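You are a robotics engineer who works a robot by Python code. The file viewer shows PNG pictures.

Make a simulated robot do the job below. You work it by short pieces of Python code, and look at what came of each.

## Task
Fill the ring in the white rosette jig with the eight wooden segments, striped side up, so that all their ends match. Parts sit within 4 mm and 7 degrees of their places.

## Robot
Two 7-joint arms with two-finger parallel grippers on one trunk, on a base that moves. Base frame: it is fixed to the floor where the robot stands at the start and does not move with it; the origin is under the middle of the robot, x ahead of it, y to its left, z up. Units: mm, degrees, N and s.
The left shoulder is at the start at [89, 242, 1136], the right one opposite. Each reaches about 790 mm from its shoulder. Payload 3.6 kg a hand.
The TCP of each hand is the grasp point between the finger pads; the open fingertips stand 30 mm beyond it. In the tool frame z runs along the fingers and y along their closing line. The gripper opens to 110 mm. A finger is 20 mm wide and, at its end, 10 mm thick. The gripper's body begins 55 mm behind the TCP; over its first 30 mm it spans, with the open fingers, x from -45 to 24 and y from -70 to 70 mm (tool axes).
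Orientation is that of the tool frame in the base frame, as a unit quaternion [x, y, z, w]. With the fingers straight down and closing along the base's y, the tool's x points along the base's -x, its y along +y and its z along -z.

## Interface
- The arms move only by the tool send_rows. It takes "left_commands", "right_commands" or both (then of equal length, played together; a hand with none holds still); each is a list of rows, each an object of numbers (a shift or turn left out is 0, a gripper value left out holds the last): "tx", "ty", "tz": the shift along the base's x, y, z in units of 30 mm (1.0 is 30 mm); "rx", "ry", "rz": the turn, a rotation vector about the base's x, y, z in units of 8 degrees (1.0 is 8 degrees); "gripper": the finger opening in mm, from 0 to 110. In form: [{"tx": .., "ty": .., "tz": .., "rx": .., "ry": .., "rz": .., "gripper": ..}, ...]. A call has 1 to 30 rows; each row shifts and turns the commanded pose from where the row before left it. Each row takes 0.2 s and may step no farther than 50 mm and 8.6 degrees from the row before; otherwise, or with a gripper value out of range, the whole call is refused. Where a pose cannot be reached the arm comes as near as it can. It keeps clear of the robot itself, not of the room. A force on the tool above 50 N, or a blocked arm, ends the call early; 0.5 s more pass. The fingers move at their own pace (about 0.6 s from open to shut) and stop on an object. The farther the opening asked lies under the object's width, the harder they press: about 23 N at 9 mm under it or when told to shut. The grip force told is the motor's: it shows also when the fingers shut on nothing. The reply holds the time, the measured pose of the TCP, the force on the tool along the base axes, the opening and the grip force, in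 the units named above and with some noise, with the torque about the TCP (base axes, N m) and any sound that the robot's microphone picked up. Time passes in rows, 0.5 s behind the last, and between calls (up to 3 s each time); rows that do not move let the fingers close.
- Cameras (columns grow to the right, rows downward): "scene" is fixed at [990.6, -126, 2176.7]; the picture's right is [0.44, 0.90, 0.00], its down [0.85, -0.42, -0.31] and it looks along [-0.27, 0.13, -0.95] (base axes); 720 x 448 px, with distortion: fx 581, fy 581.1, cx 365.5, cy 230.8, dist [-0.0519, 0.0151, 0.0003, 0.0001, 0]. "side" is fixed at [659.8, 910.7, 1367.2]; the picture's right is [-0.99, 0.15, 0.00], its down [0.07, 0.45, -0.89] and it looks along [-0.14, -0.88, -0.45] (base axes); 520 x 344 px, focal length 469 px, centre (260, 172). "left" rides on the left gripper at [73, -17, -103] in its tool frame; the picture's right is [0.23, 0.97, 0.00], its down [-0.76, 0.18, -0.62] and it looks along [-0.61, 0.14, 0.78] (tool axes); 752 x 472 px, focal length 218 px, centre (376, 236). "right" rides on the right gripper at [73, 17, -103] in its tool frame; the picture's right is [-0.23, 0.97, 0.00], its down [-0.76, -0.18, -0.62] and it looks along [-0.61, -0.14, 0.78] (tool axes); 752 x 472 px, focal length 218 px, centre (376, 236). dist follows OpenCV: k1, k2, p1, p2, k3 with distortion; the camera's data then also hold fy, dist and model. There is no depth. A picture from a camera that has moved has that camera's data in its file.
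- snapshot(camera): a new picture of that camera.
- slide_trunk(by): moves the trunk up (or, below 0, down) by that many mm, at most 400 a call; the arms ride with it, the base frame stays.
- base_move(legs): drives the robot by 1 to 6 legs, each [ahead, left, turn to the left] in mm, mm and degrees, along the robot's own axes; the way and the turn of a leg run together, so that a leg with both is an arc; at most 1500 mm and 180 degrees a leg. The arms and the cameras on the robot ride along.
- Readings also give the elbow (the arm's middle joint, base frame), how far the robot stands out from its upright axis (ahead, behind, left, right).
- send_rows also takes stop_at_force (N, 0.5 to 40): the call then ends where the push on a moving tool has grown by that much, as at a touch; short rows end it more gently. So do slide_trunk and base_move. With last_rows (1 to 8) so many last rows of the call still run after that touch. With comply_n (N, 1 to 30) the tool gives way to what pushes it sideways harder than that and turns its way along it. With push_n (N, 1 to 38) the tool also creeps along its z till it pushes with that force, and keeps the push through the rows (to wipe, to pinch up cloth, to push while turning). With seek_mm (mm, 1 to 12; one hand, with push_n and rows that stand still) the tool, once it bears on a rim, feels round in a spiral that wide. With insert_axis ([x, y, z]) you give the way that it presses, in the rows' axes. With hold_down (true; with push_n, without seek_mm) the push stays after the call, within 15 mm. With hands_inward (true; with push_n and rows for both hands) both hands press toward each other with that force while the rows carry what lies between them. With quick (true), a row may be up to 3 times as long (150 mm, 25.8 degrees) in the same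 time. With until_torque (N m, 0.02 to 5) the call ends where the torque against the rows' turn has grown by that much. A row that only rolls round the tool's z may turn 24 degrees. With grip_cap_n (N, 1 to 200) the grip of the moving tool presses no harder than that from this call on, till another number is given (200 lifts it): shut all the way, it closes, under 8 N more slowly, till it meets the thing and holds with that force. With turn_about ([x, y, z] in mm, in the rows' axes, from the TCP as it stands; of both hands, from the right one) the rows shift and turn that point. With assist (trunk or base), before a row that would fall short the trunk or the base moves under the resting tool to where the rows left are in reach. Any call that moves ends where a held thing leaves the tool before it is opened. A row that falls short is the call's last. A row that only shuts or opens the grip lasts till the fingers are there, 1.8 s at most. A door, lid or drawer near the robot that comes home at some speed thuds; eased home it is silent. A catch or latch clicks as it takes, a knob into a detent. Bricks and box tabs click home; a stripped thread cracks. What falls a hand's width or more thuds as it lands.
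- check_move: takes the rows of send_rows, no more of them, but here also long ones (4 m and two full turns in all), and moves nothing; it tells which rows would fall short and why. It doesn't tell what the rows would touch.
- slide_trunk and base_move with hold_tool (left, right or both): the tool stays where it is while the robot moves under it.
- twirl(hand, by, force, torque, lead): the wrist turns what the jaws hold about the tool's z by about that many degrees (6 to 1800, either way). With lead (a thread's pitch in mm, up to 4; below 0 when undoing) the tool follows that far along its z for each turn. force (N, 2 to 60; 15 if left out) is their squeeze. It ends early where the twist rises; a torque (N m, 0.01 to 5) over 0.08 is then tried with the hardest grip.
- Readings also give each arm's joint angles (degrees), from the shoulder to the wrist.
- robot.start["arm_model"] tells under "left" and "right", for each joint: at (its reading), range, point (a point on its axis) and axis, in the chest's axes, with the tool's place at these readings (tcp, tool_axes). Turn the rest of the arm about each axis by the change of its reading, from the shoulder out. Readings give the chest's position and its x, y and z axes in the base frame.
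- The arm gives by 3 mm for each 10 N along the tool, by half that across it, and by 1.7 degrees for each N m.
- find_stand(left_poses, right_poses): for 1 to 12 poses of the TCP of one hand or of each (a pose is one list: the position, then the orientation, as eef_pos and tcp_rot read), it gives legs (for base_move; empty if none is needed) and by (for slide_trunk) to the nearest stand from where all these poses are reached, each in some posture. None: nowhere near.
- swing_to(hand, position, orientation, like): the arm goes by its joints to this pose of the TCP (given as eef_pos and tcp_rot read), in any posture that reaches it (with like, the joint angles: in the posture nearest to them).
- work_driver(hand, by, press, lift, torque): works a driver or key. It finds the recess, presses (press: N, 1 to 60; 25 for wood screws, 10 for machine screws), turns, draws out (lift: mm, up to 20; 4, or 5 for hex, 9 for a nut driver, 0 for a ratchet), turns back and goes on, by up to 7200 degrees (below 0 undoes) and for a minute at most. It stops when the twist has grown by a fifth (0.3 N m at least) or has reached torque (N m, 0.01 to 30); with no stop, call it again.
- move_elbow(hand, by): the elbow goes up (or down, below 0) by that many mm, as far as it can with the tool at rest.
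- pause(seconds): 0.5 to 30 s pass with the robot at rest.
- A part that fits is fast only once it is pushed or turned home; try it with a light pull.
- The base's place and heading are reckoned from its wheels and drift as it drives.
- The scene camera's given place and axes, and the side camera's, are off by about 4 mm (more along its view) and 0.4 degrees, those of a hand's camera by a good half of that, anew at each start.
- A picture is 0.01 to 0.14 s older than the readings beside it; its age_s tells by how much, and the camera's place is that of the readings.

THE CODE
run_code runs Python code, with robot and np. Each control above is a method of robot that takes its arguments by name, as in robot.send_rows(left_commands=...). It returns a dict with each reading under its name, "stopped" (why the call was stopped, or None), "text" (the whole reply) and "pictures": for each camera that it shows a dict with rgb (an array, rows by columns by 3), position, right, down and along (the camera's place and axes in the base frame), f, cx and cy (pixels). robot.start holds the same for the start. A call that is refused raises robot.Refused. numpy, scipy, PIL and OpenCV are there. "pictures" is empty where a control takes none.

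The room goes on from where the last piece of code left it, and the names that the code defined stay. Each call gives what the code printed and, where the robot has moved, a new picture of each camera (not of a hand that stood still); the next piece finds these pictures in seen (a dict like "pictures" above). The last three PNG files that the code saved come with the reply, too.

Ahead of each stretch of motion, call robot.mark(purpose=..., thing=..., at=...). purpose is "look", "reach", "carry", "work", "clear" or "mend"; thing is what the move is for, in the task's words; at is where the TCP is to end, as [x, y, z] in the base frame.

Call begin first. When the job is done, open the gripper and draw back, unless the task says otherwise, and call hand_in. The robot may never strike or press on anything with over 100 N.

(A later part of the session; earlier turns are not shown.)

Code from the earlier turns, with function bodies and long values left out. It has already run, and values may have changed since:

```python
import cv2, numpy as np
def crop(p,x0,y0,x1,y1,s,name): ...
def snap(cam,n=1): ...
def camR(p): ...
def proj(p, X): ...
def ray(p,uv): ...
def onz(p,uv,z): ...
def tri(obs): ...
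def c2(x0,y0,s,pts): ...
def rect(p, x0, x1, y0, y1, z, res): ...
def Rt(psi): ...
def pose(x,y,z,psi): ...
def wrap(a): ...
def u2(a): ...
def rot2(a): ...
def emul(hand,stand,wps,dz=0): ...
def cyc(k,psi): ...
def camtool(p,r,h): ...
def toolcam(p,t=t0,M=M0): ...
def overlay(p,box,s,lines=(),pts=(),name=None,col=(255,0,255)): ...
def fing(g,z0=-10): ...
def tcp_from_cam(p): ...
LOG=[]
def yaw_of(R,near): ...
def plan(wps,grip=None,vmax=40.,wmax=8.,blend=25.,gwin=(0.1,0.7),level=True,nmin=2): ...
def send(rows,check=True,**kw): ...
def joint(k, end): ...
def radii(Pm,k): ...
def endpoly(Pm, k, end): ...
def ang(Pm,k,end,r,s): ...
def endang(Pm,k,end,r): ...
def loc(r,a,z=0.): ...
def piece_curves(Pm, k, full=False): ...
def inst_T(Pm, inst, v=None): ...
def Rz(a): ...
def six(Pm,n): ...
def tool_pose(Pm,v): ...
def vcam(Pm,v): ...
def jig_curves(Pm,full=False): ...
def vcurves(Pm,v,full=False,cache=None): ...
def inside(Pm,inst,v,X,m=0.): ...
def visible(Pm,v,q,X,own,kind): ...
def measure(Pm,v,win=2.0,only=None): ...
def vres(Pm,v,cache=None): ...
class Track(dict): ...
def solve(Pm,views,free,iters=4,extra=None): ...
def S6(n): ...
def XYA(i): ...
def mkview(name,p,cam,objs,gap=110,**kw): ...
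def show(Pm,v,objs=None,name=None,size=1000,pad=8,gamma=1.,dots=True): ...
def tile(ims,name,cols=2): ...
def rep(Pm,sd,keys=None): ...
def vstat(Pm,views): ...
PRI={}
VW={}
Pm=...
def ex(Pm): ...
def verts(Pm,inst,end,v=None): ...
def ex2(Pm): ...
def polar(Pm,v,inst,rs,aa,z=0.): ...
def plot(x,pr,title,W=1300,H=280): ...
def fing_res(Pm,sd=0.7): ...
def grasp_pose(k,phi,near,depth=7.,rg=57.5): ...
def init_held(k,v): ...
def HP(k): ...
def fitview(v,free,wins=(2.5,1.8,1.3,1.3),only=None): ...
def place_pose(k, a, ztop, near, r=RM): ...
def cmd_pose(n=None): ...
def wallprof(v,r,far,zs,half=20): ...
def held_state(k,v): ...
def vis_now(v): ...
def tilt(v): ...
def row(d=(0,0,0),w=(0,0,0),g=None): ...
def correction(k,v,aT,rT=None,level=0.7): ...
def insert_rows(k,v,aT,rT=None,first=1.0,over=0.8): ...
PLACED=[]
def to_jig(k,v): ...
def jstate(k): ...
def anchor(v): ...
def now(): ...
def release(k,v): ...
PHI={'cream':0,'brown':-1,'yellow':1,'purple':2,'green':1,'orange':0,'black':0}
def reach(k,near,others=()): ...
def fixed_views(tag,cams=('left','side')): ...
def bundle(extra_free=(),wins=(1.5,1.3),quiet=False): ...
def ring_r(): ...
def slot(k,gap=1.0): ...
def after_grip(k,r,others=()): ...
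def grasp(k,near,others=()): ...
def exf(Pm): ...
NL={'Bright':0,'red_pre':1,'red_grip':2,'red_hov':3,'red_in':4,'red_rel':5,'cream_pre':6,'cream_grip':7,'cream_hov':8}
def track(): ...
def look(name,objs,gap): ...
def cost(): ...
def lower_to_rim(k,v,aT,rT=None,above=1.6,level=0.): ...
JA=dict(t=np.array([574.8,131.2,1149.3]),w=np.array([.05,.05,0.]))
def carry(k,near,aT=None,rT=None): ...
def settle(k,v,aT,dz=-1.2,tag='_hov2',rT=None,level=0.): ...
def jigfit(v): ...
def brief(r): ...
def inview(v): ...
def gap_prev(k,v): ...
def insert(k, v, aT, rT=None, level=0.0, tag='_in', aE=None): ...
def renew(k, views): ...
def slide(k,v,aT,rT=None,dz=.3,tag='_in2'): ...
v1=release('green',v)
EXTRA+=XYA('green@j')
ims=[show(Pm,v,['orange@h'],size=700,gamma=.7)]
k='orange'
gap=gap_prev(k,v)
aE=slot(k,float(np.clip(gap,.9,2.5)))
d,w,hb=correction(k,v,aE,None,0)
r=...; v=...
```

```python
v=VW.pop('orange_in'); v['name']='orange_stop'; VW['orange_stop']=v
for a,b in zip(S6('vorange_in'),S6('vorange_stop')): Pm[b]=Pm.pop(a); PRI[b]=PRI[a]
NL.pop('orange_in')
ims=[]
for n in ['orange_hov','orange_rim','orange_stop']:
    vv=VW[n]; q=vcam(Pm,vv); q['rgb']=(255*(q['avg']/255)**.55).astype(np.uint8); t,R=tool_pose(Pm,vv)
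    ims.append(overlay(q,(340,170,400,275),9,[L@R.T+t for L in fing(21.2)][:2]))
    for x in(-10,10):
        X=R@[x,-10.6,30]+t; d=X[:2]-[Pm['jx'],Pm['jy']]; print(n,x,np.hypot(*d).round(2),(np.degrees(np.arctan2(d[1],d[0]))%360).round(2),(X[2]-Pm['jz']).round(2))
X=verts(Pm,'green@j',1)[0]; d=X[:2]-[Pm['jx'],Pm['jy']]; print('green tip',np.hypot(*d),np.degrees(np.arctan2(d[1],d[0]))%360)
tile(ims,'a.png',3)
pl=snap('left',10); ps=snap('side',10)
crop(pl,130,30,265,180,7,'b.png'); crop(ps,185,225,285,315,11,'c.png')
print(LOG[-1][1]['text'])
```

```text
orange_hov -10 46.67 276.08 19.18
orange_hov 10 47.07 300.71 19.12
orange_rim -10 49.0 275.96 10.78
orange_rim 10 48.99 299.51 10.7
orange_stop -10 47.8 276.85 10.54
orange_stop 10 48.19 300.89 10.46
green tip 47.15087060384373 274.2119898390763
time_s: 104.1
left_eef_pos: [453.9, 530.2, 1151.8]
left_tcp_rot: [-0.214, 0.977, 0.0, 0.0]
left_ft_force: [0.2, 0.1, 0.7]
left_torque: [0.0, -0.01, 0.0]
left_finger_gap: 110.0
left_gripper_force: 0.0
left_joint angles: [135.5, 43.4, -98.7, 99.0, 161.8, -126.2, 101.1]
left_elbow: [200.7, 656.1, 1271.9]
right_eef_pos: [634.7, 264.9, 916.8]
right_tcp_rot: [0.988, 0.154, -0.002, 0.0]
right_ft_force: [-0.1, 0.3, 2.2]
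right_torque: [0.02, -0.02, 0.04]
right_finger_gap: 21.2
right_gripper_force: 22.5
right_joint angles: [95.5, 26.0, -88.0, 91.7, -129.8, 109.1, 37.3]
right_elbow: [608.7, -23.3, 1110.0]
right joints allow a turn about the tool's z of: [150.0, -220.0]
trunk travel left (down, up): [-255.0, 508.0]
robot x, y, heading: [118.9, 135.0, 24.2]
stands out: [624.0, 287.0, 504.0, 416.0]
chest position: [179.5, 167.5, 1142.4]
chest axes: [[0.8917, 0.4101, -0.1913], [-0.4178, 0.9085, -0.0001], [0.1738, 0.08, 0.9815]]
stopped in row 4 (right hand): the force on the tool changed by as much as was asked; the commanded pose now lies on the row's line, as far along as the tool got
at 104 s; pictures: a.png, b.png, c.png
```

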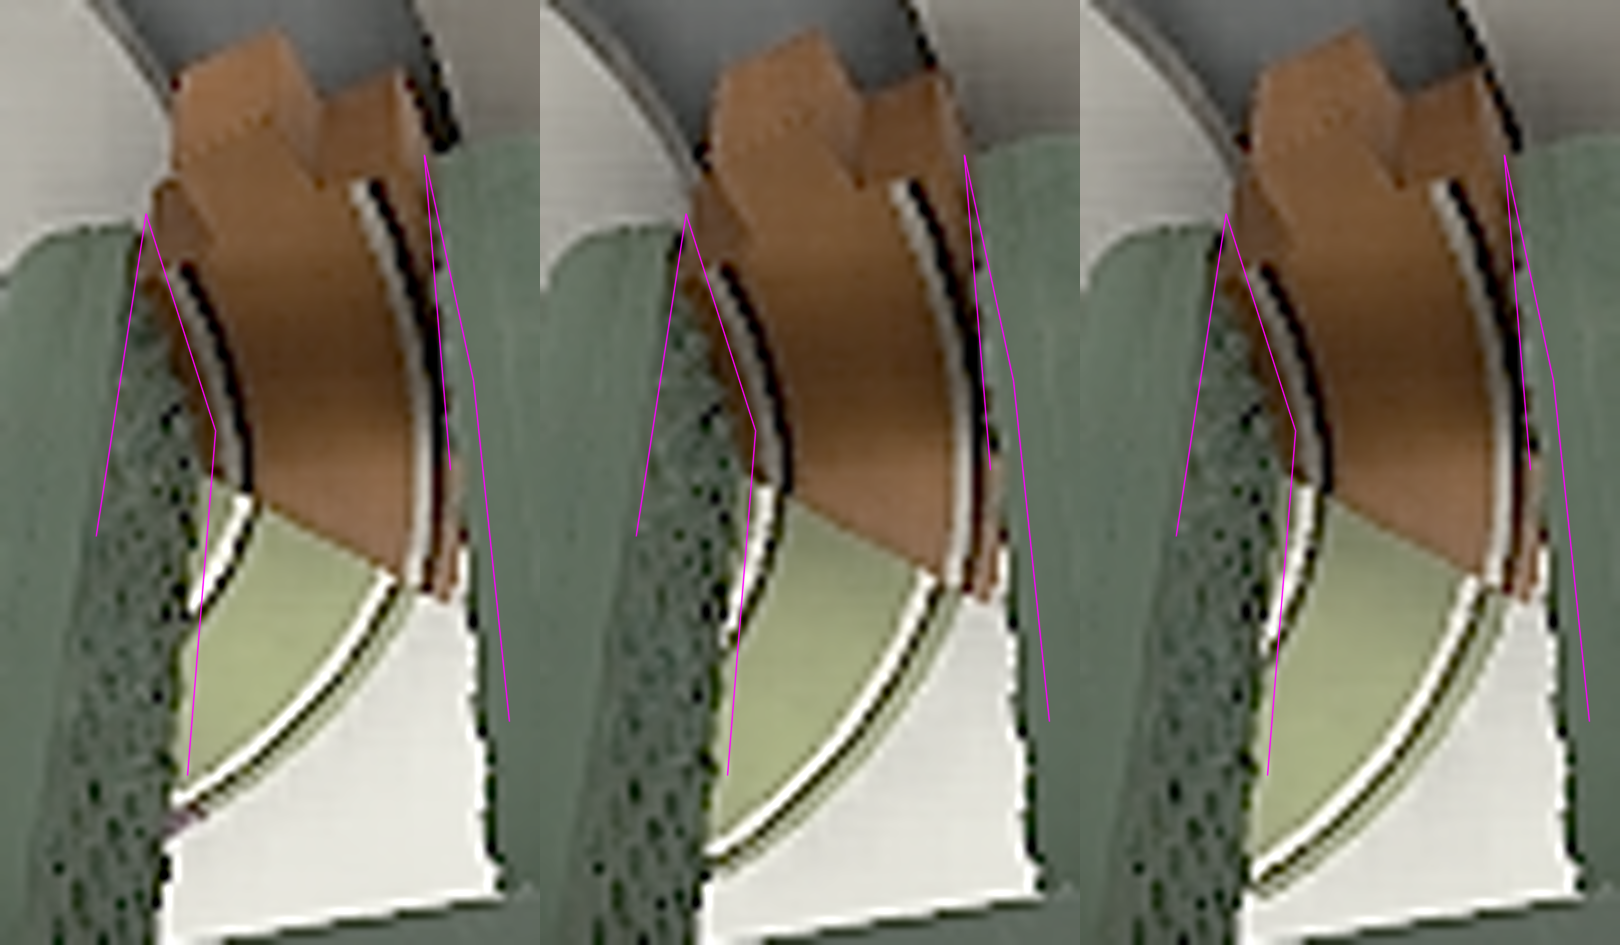

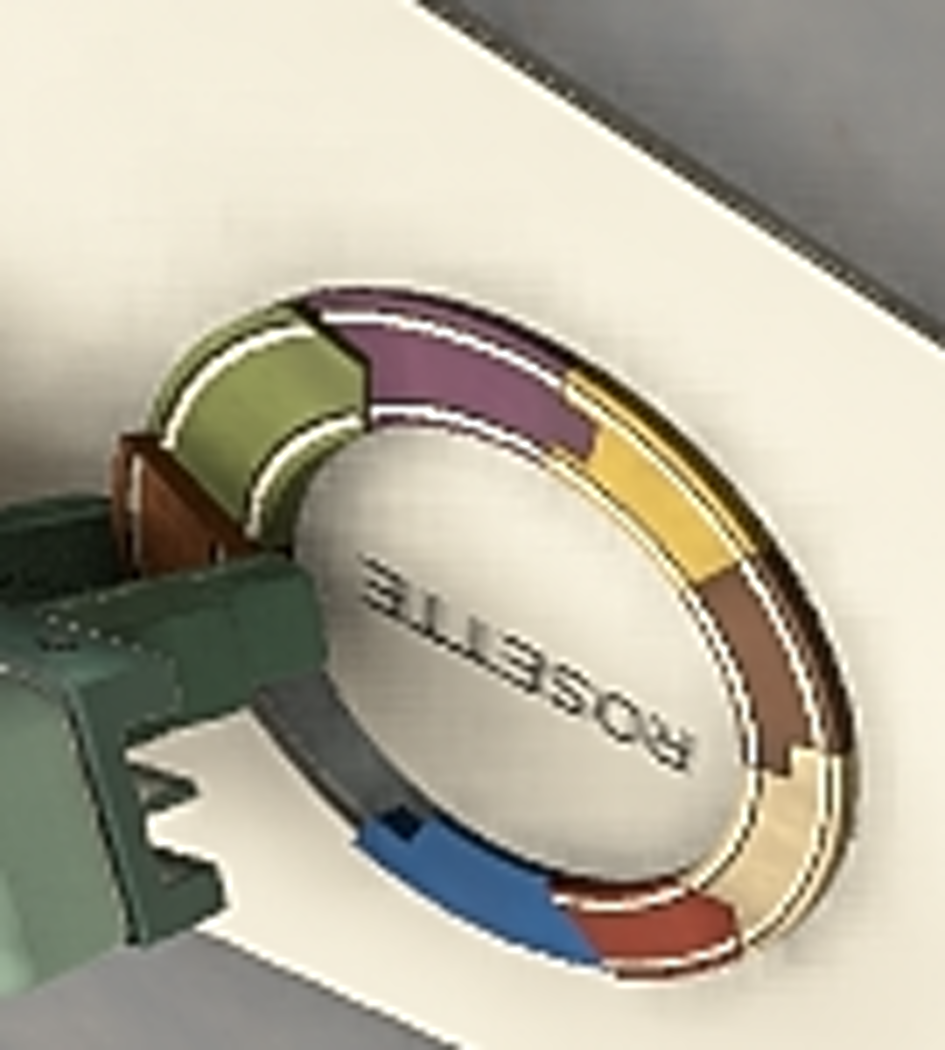

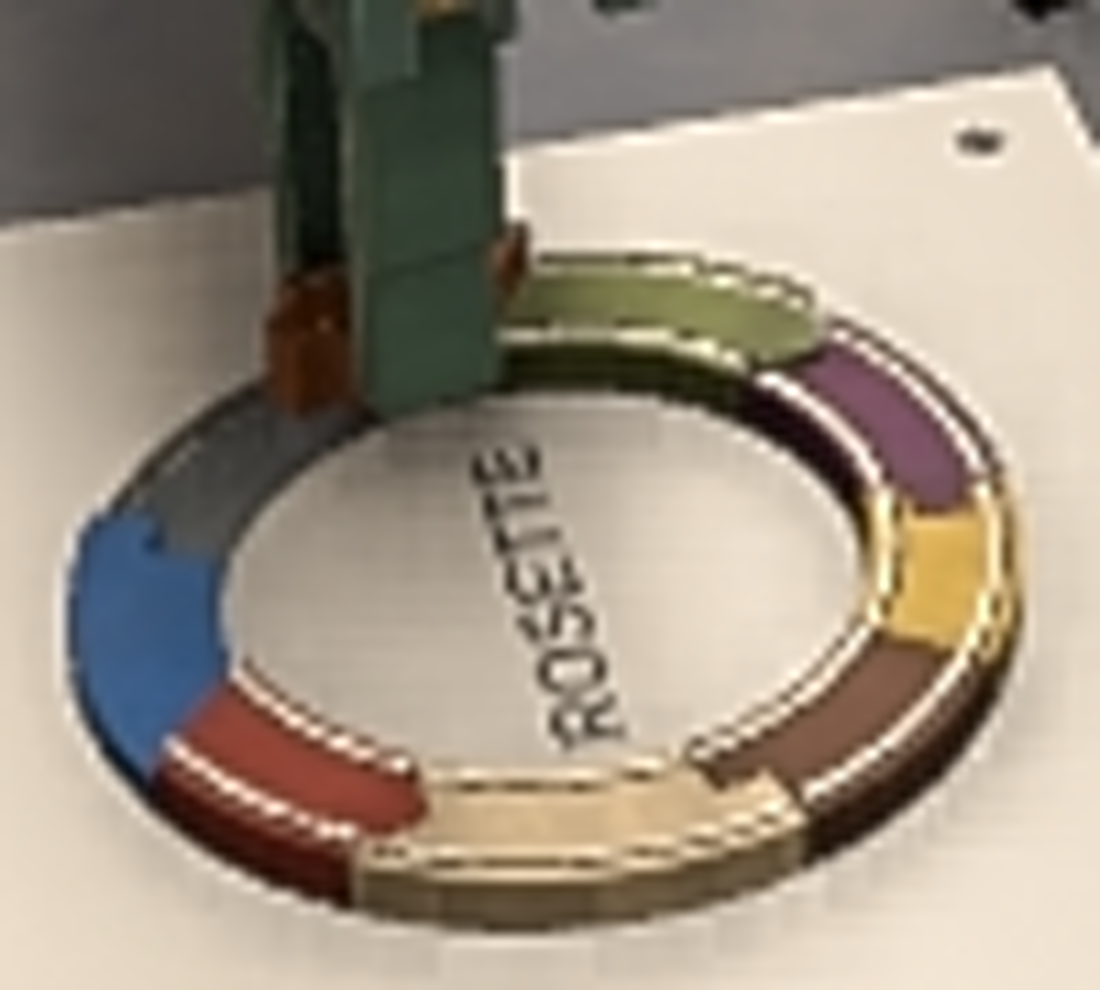

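```python
def cr(p,box,s,g=1.):
    x0,y0,x1,y1=box; return cv2.resize((255*(p['avg'][y0:y1,x0:x1]/255)**g).astype(np.uint8),None,fx=s,fy=s,interpolation=cv2.INTER_CUBIC)
tile([cr(VW['F6left']['p'],(140,60,220,130),8,.8),cr(pl,(140,60,220,130),8,.8),cr(VW['F6side']['p'],(210,235,280,285),9,.8),cr(ps,(210,235,280,285),9,.8)],'a.png')
Q=dict(Pm)
vl=mkview('Xleft',pl,'left',['jig','blue@j']+PLACED,own=True); vs=mkview('Xside',ps,'side',['jig','blue@j']+PLACED,own=True); VW.pop('Xleft'); VW.pop('Xside')
for vv in (vl,vs):
    for i,kk in enumerate(S6('v'+vv['name'])): PRI[kk]=(0,0.7 if i<3 else 0.15)
    jigfit(vv)
tile([show(Pm,vl,['green@j','purple@j'],size=700,dots=False),show(Pm,VW['F6left'],['green@j','purple@j'],size=700,dots=False),show(Pm,VW['orange_rim'],['green@j'],size=600,dots=False),show(Pm,VW['orange_stop'],['green@j'],size=600,dots=False)],'b.png')
```

```text
at 104 s; pictures: a.png, b.png
```

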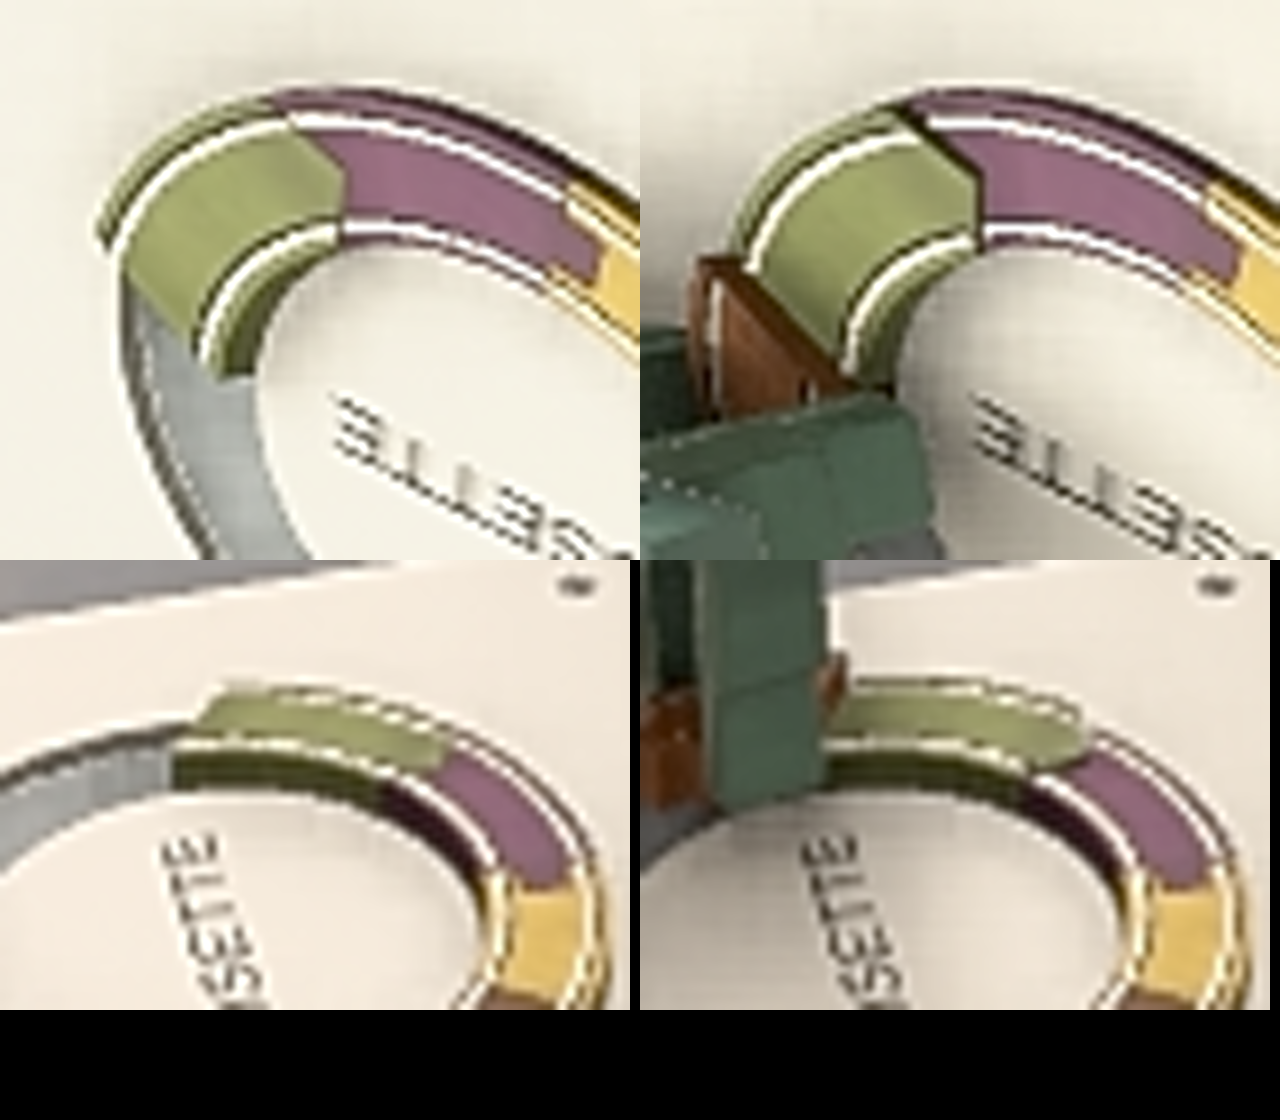

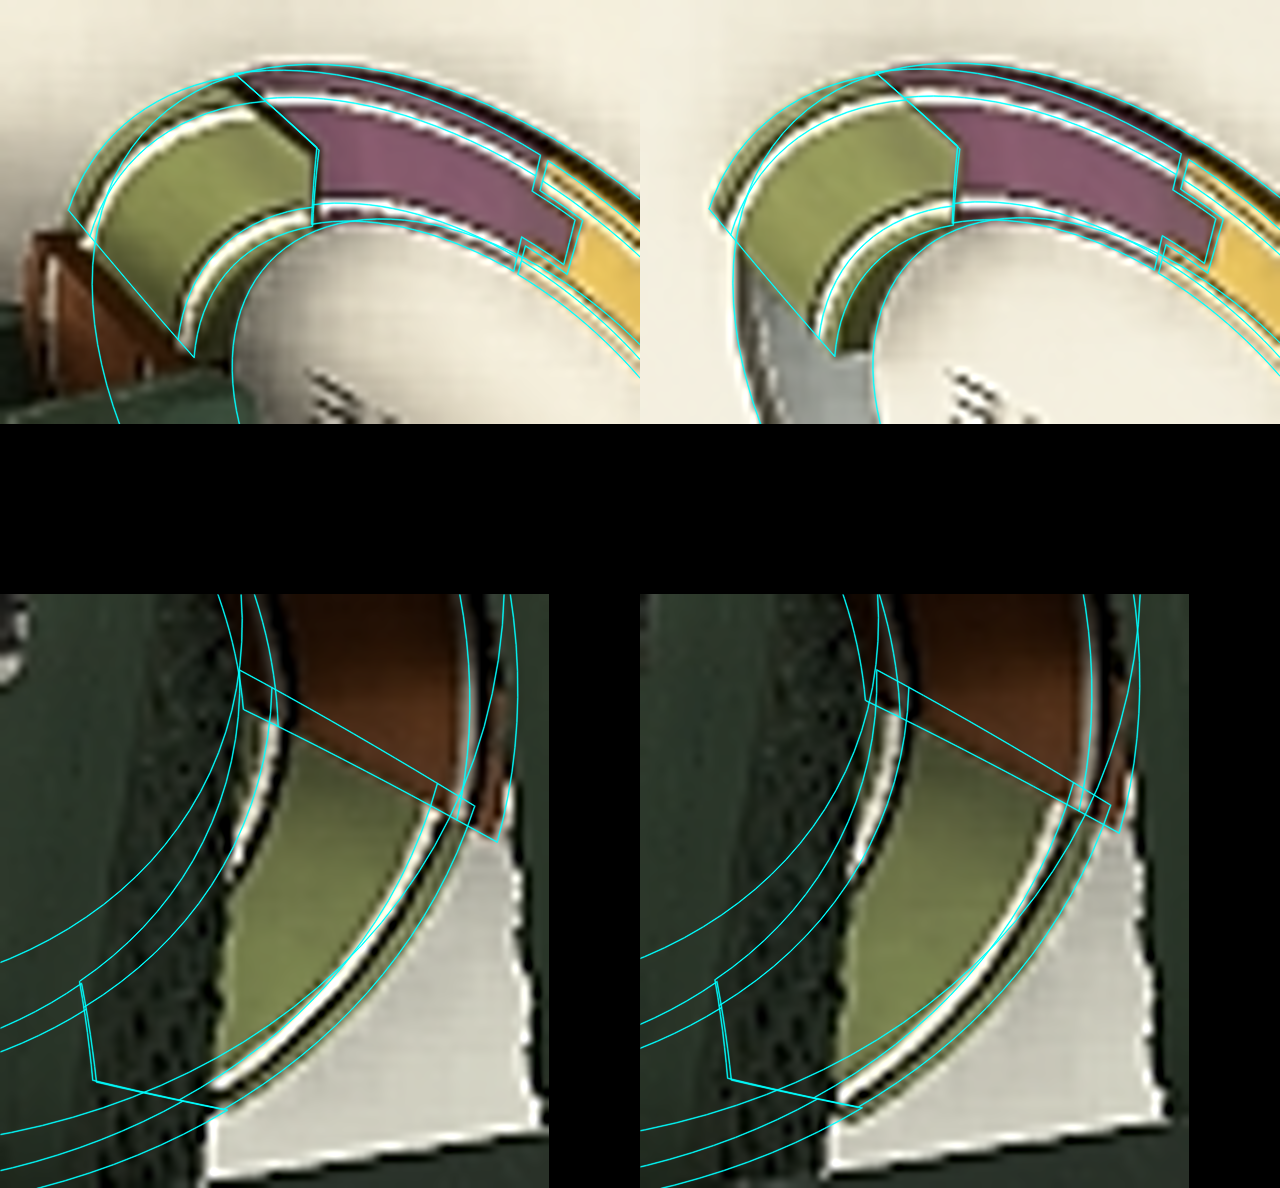

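```python
k='orange'; v=VW['orange_stop']
for n in ['orange_rim','orange_stop']: VW[n]['objs']=[o for o in VW[n]['objs'] if o!='green@j']
aE=slot(k,7.); d,w,hb=correction(k,v,aE,None,0); print(d,w,hb)
t,R=tool_pose(Pm,v)
robot.mark(purpose='mend',thing='orange wooden segment',at=[float(t[0]+d[0]),float(t[1]+d[1]),float(t[2]-1)])
r=send([row([0,0,2.5]),row([d[0]/2,d[1]/2,.2],w/2),row([d[0]/2,d[1]/2,-.5],w/2),row([0,0,-2.])],stop_at_force=6)
v=look('orange_rim2',['jig','blue@j']+PLACED+['orange@h'],23.2); jigfit(v); print(held_state(k,v),gap_prev(k,v))
pl=snap('left',10); ps=snap('side',10)
tile([cr(VW['F6left']['p'],(140,60,220,130),8,.8),cr(pl,(140,60,220,130),8,.8),cr(VW['F6side']['p'],(210,235,280,285),9,.8),cr(ps,(210,235,280,285),9,.8)],'a.png')
show(Pm,v,['orange@h','green@j'],'b.png',gamma=.6,dots=False);
```

```text
[3.72422949 1.029933  ] [ 0.         -0.          4.79796215] 2.3871254512489486
{'time_s': 105.2, 'eef_pos': [638.2, 265.8, 917.3], 'ft_force': [-1.3, 0.7, -0.6], 'finger_gap': 21.2, 'stopped': None}
[[ 57.99 273.37   2.06]
 [ 57.71 289.7    2.08]
 [ 57.45 306.1    2.08]] 6.100000000000023
at 105 s; pictures: scene, right, side, a.png, b.png
```

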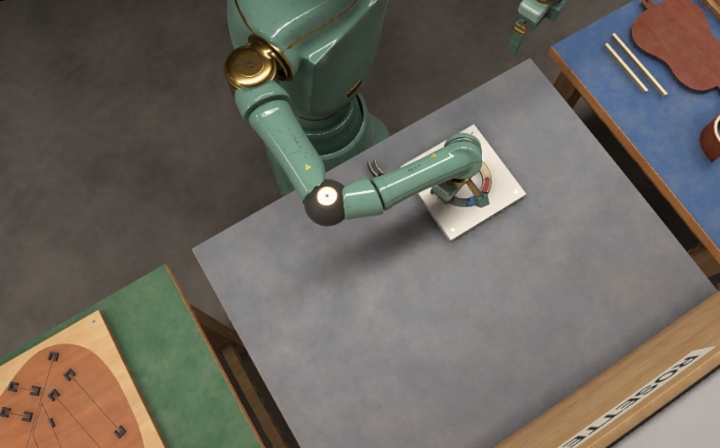

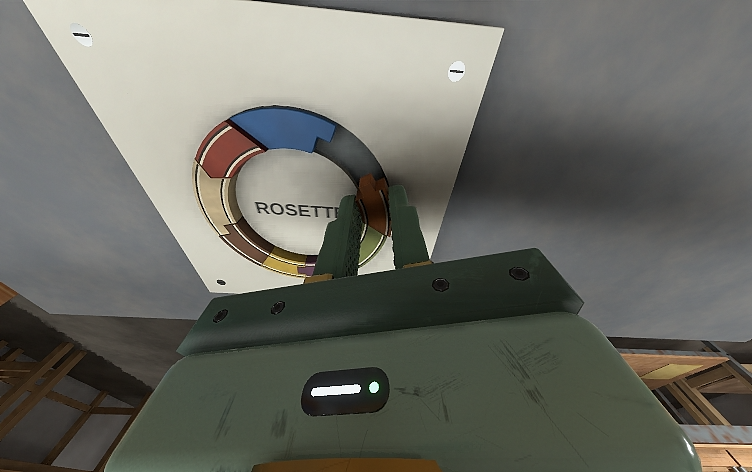

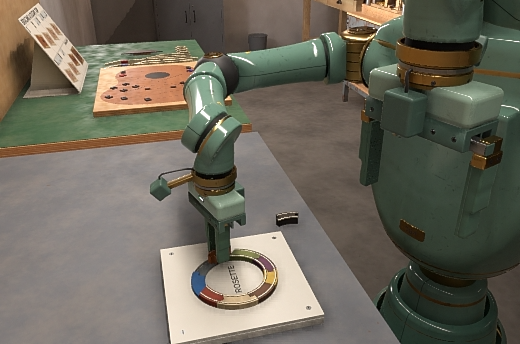

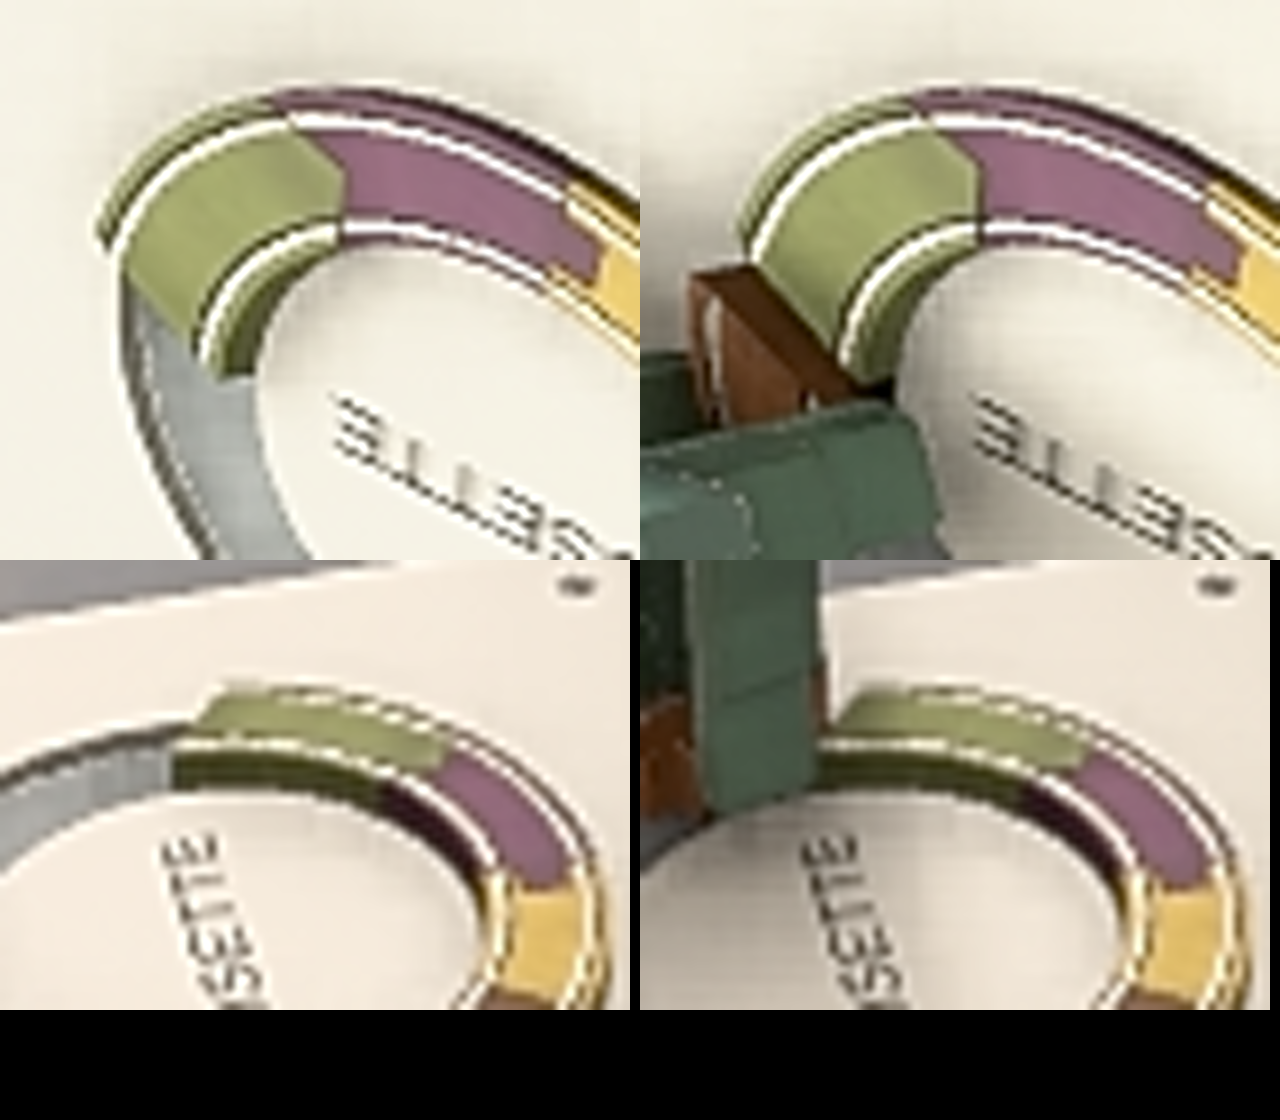

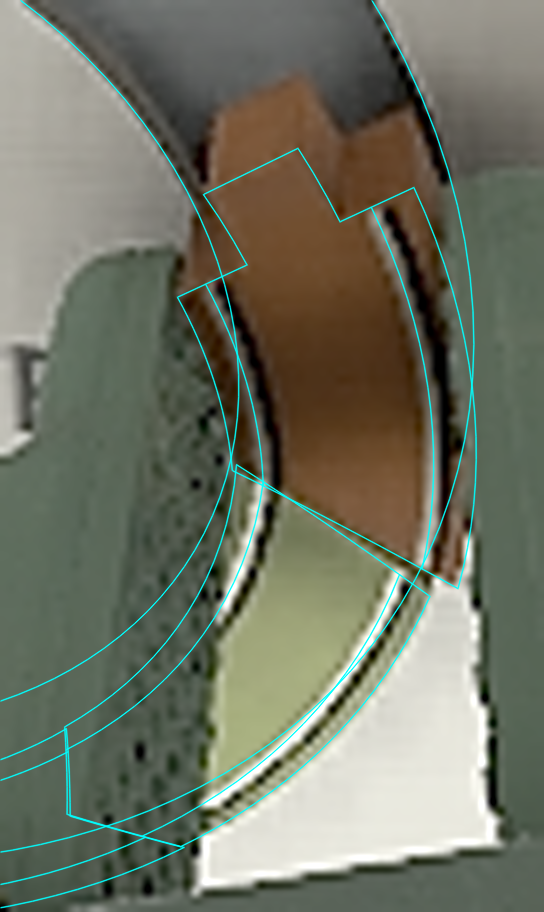

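```python
k='orange'; v=VW['orange_rim2']
r,v=insert(k,v,slot(k,6.3),None); print(gap_prev(k,v))
show(Pm,v,['orange@h','green@j'],'b.png',gamma=.6);
```

```text
corr [ 0.27 -0.3 ] [ 0.   0.  -0.8] slide [0. 0.] [0. 0. 0.]
{'time_s': 106.7, 'eef_pos': [639.2, 265.1, 909.7], 'ft_force': [1.2, 0.7, 2.0], 'mean force': [0.42, 0.86, 1.88], 'finger_gap': 21.2, 'stopped': None}
[[ 58.35 274.13  -5.34]
 [ 58.41 290.31  -5.33]
 [ 58.44 306.47  -5.33]]
orange_in 402 mad 0.34 [ 1.02 -0.62  0.52  0.02 -0.05  0.08]
6.860000000000014
at 107 s; pictures: scene, right, side, b.png
```

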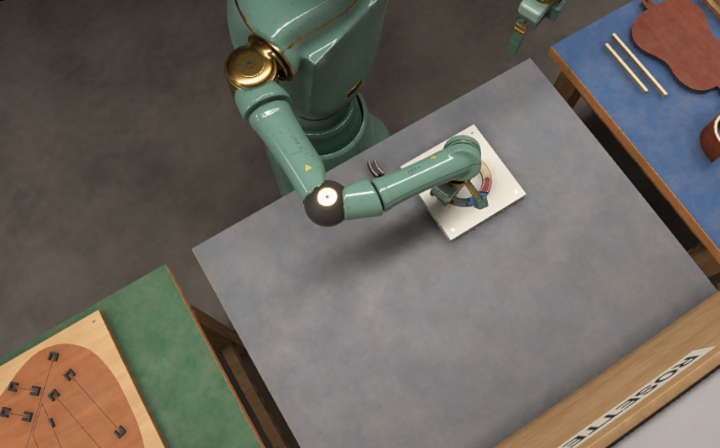

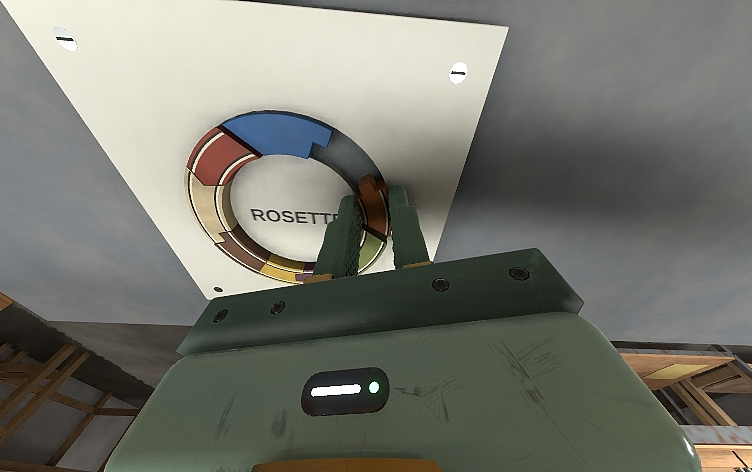

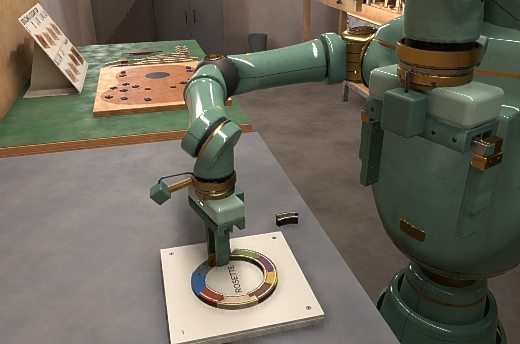

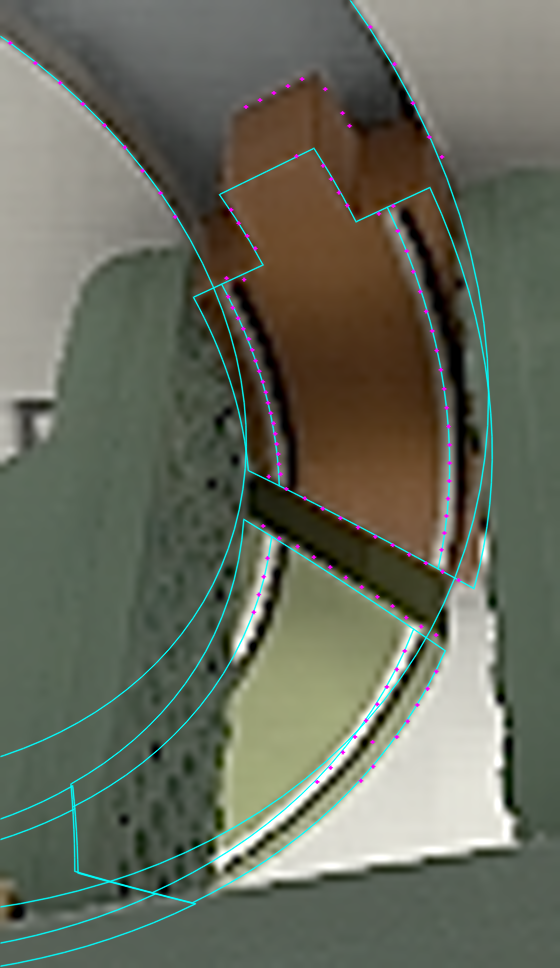

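```python
k='orange'; v=VW['orange_in']; t,R=tool_pose(Pm,v); Tp,Rp=inst_T(Pm,'orange@h',v)
sh=R@[4.5,-.25,0]; sh[2]=.7
r=send([row(g=28),row(sh/2,[0,0,.6]),row(sh/2,[0,0,.6]),row(g=17)])
# the old hold keeps its own name in the older views
for s in('x','y','z','a','rx','ry'):
    Pm['orange@h0'+s]=Pm['orange@h'+s]; EXTRA.append('orange@h0'+s)
    if 'orange@h'+s in PRI: PRI['orange@h0'+s]=PRI['orange@h'+s]
for n in list(VW):
    vv=VW[n]
    if 'orange@h' in vv['objs']:
        vv['objs']=['orange@h0' if o=='orange@h' else o for o in vv['objs']]
        if n in('orange_grip','orange_in'): VW[n+'0']=VW.pop(n)
v=look('orange_re',['jig','blue@j']+PLACED+['orange@h'],23.2); jigfit(v)
t,R=tool_pose(Pm,v); L=R.T@(np.r_[Tp[:2],Pm['jz']+Pm['seat']]-t); Rl=np.diag([-1.,1,-1])@R.T@Rp
Pm.update({'orange@hx':L[0],'orange@hy':L[1],'orange@hz':L[2],'orange@ha':float(np.degrees(np.arctan2(Rl[1,0],Rl[0,0])))}); PRI['orange@hz']=(L[2],.2)
sd=fitview(v,HP(k)); rep(Pm,sd); print(held_state(k,v),gap_prev(k,v))
ims=[show(Pm,v,['orange@h','green@j'],gamma=.6,size=800)]
d,w,hb=correction(k,v,slot(k,.3),None,0); print(d,w)
if np.linalg.norm(d)<9 and abs(w[2])<10:
    robot.mark(purpose='carry',thing='orange wooden segment',at=[float(t[0]+d[0]),float(t[1]+d[1]),float(t[2])])
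    r=send([row([d[0]/4,d[1]/4,0],w/4)]*4+[row(),row()],stop_at_force=5)
    v=look('orange_in2',v['objs'],23.2); jigfit(v); measure(Pm,v,2); print(held_state(k,v),gap_prev(k,v))
    ims.append(show(Pm,v,['orange@h','green@j'],gamma=.6,size=800))
tile(ims,'a.png')
```

```text
{'time_s': 108.8, 'eef_pos': [643.1, 267.8, 908.5], 'ft_force': [0.1, -0.2, 1.7], 'finger_gap': 21.3, 'stopped': None}
orange@hx -6.00(0.14), orange@hy -0.04(0.05), orange@hz 22.92(0.18), orange@ha 87.32(0.21), orange@hrx -0.11(0.32), orange@hry 0.00(0.29)
[[ 57.73 274.53  -5.53]
 [ 57.85 290.87  -5.63]
 [ 57.97 307.18  -5.73]] 7.259999999999991
[-6.47961813 -2.99183126] [ 0.         -0.         -6.61601374]
{'time_s': 110.2, 'eef_pos': [635.5, 265.2, 908.4], 'ft_force': [1.2, 0.3, 0.5], 'mean force': [0.3, 0.82, 1.93], 'finger_gap': 21.3, 'stopped': None}
[[ 58.33 267.09  -5.51]
 [ 58.18 283.3   -5.56]
 [ 58.02 299.56  -5.61]] -0.18000000000000682
at 110 s; pictures: scene, right, side, a.png
```

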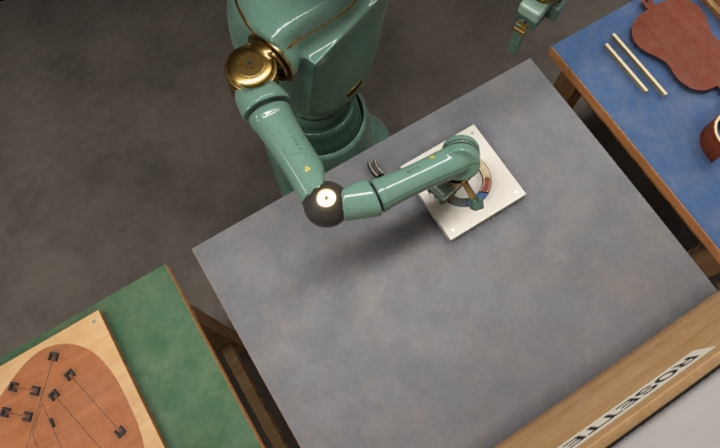

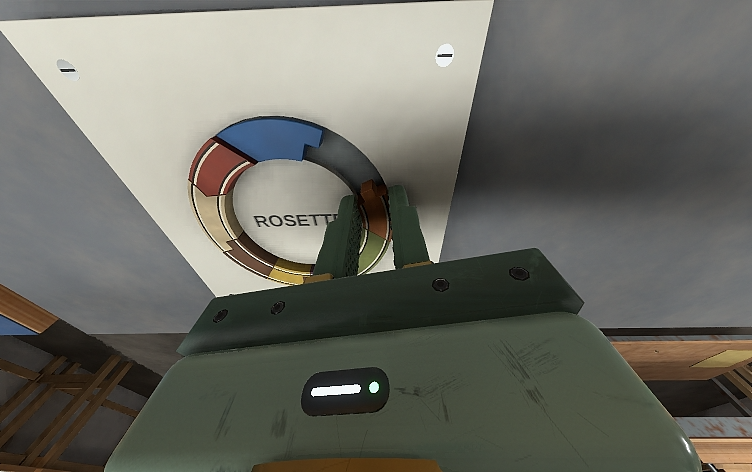

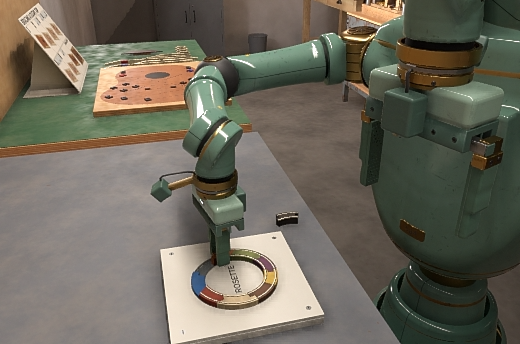

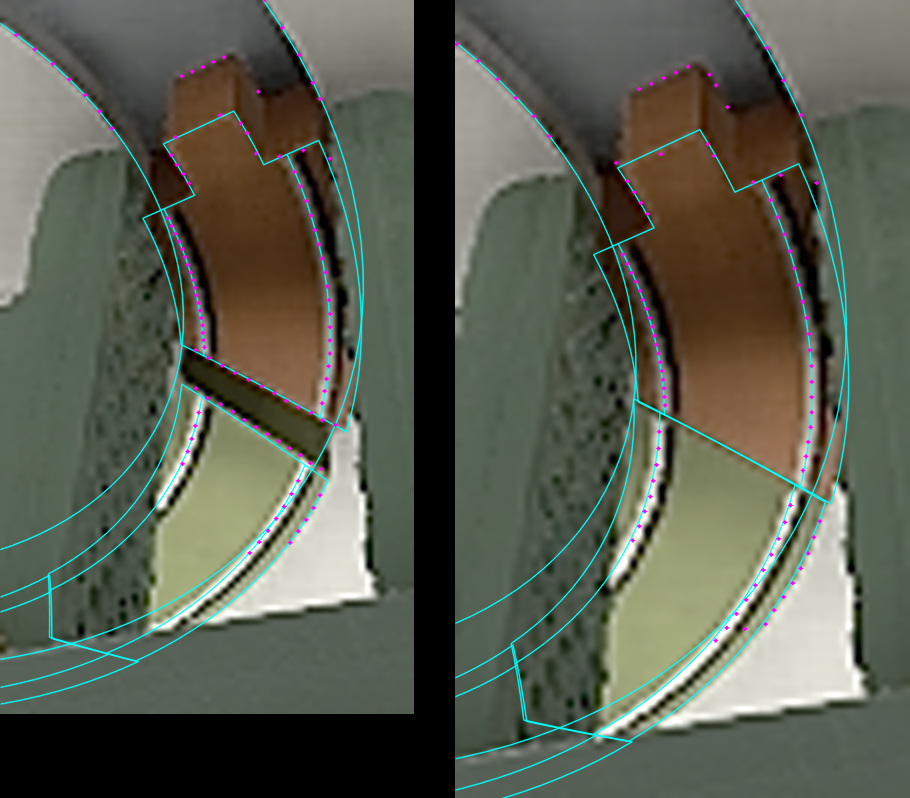

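```python
r,v=slide('orange',VW['orange_in2'],slot('orange',0.8),rT=58.0,dz=.4,tag='_in3')
g_=gap_prev('orange',v)
if -0.1<g_<1.7:
    v1=release('orange',v)
    v=reach('black',-174,[])
    v['objs']+=['jig','blue@j']+PLACED
    fixed_views('F7'); EXTRA+=XYA('orange@j')
    sd=bundle(EXTRA,wins=(2,1.3))
    for k in ['green','orange']: print(jstate(k))
    print(jstate('blue'))
    show(Pm,v1,['orange@j','green@j','blue@j'],'a.png',gamma=.7,size=1000)
    tile([show(Pm,v,[i],size=600) for i in ['black@t']],'b.png')
```

```text
slide [0.97 0.48] [-0.  -0.   0.5]
{'time_s': 111.1, 'eef_pos': [636.4, 262.9, 908.7], 'ft_force': [0.3, -0.8, -0.2], 'finger_gap': 21.3, 'stopped': None}
[[ 58.17 267.9   -5.02]
 [ 58.12 284.15  -5.08]
 [ 58.07 300.41  -5.13]] 0.6299999999999955
{'time_s': 112.7, 'eef_pos': [636.6, 265.2, 931.3], 'ft_force': [-0.3, -0.5, -0.1], 'finger_gap': 46.4, 'stopped': None}
[[ 57.82 268.57   9.35]
 [ 57.91 284.9    9.35]
 [ 58.   301.2    9.35]]
{'time_s': 114.6, 'eef_pos': [494.7, 142.6, 925.5], 'ft_force': [-0.1, -0.4, 0.4], 'finger_gap': 46.4, 'stopped': None}
vblack_pre_0 0.03(0.21), vblack_pre_1 -1.02(0.14), vblack_pre_2 -0.34(0.37), vblack_pre_3 -0.05(0.14), vblack_pre_4 -0.00(0.14), vblack_pre_5 0.12(0.11)
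mright_0 1.75(0.16), mright_1 1.40(0.12), mright_2 0.74(0.22), mright_3 0.15(0.02), mright_4 -0.07(0.04), mright_5 0.02(0.04), cxright 0.03(0.05), cyright -0.12(0.16), fright -0.39(0.19), jx 616.21(0.14), jy 319.37(0.12), jz 874.81(0.20), ja 5.18(0.04), jH 110.01(0.01), jRi 46.84(0.01), jRo 69.28(0.01), blue_a 5.30(0.06), blue_h 4.80(0.03), zt 872.02(0.20), h 14.78(0.04), seat 9.34(0.02), d_step 4.04(0.01), d_tongue 3.52(0.02), d_slant 5.34(0.02), d_vee 3.62(0.03), c_step 0.31(0.02), w_tongue 4.19(0.02), e 0.94(0.03), L_blue 43.40(0.11), L_black 39.81(0.07), L_orange 32.65(0.06), L_green 46.40(0.08), L_purple 40.29(0.05), L_yellow 30.97(0.07), L_brown 37.45(0.08), L_cream 46.05(0.10), L_red 36.38(0.08), Ri 47.33(0.02), Ro 68.70(0.02), s1 49.96(0.02), s2 64.98(0.02)
orange_in3 387 mad 0.31 [-0.32 -0.16 -1.27 -0.02 -0.   -0.05]
orange_rel 427 mad 0.27 [ 0.97 -0.16  0.34  0.06 -0.03  0.01]
black_pre 305 mad 0.47 [ 0.24 -0.96  0.03 -0.16  0.15  0.07]
F7left 466 mad 0.36 [ 0.35 -0.14 -0.06 -0.1  -0.06  0.  ]
F7side 421 mad 0.34 [-0.04  0.18  0.02 -0.   -0.    0.  ]
sumL 353.40343677997924
[[ 57.94 221.3    9.34]
 [ 57.87 244.54   9.34]
 [ 57.82 267.8    9.34]]
[[ 57.82 268.45   9.34]
 [ 57.88 284.82   9.34]
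 [ 57.95 301.17   9.34]]
[[ 58.  343.6   4.8]
 [ 58.    5.3   4.8]
 [ 58.   27.    4.8]]
at 115 s; pictures: scene, right, side, a.png, b.png
```

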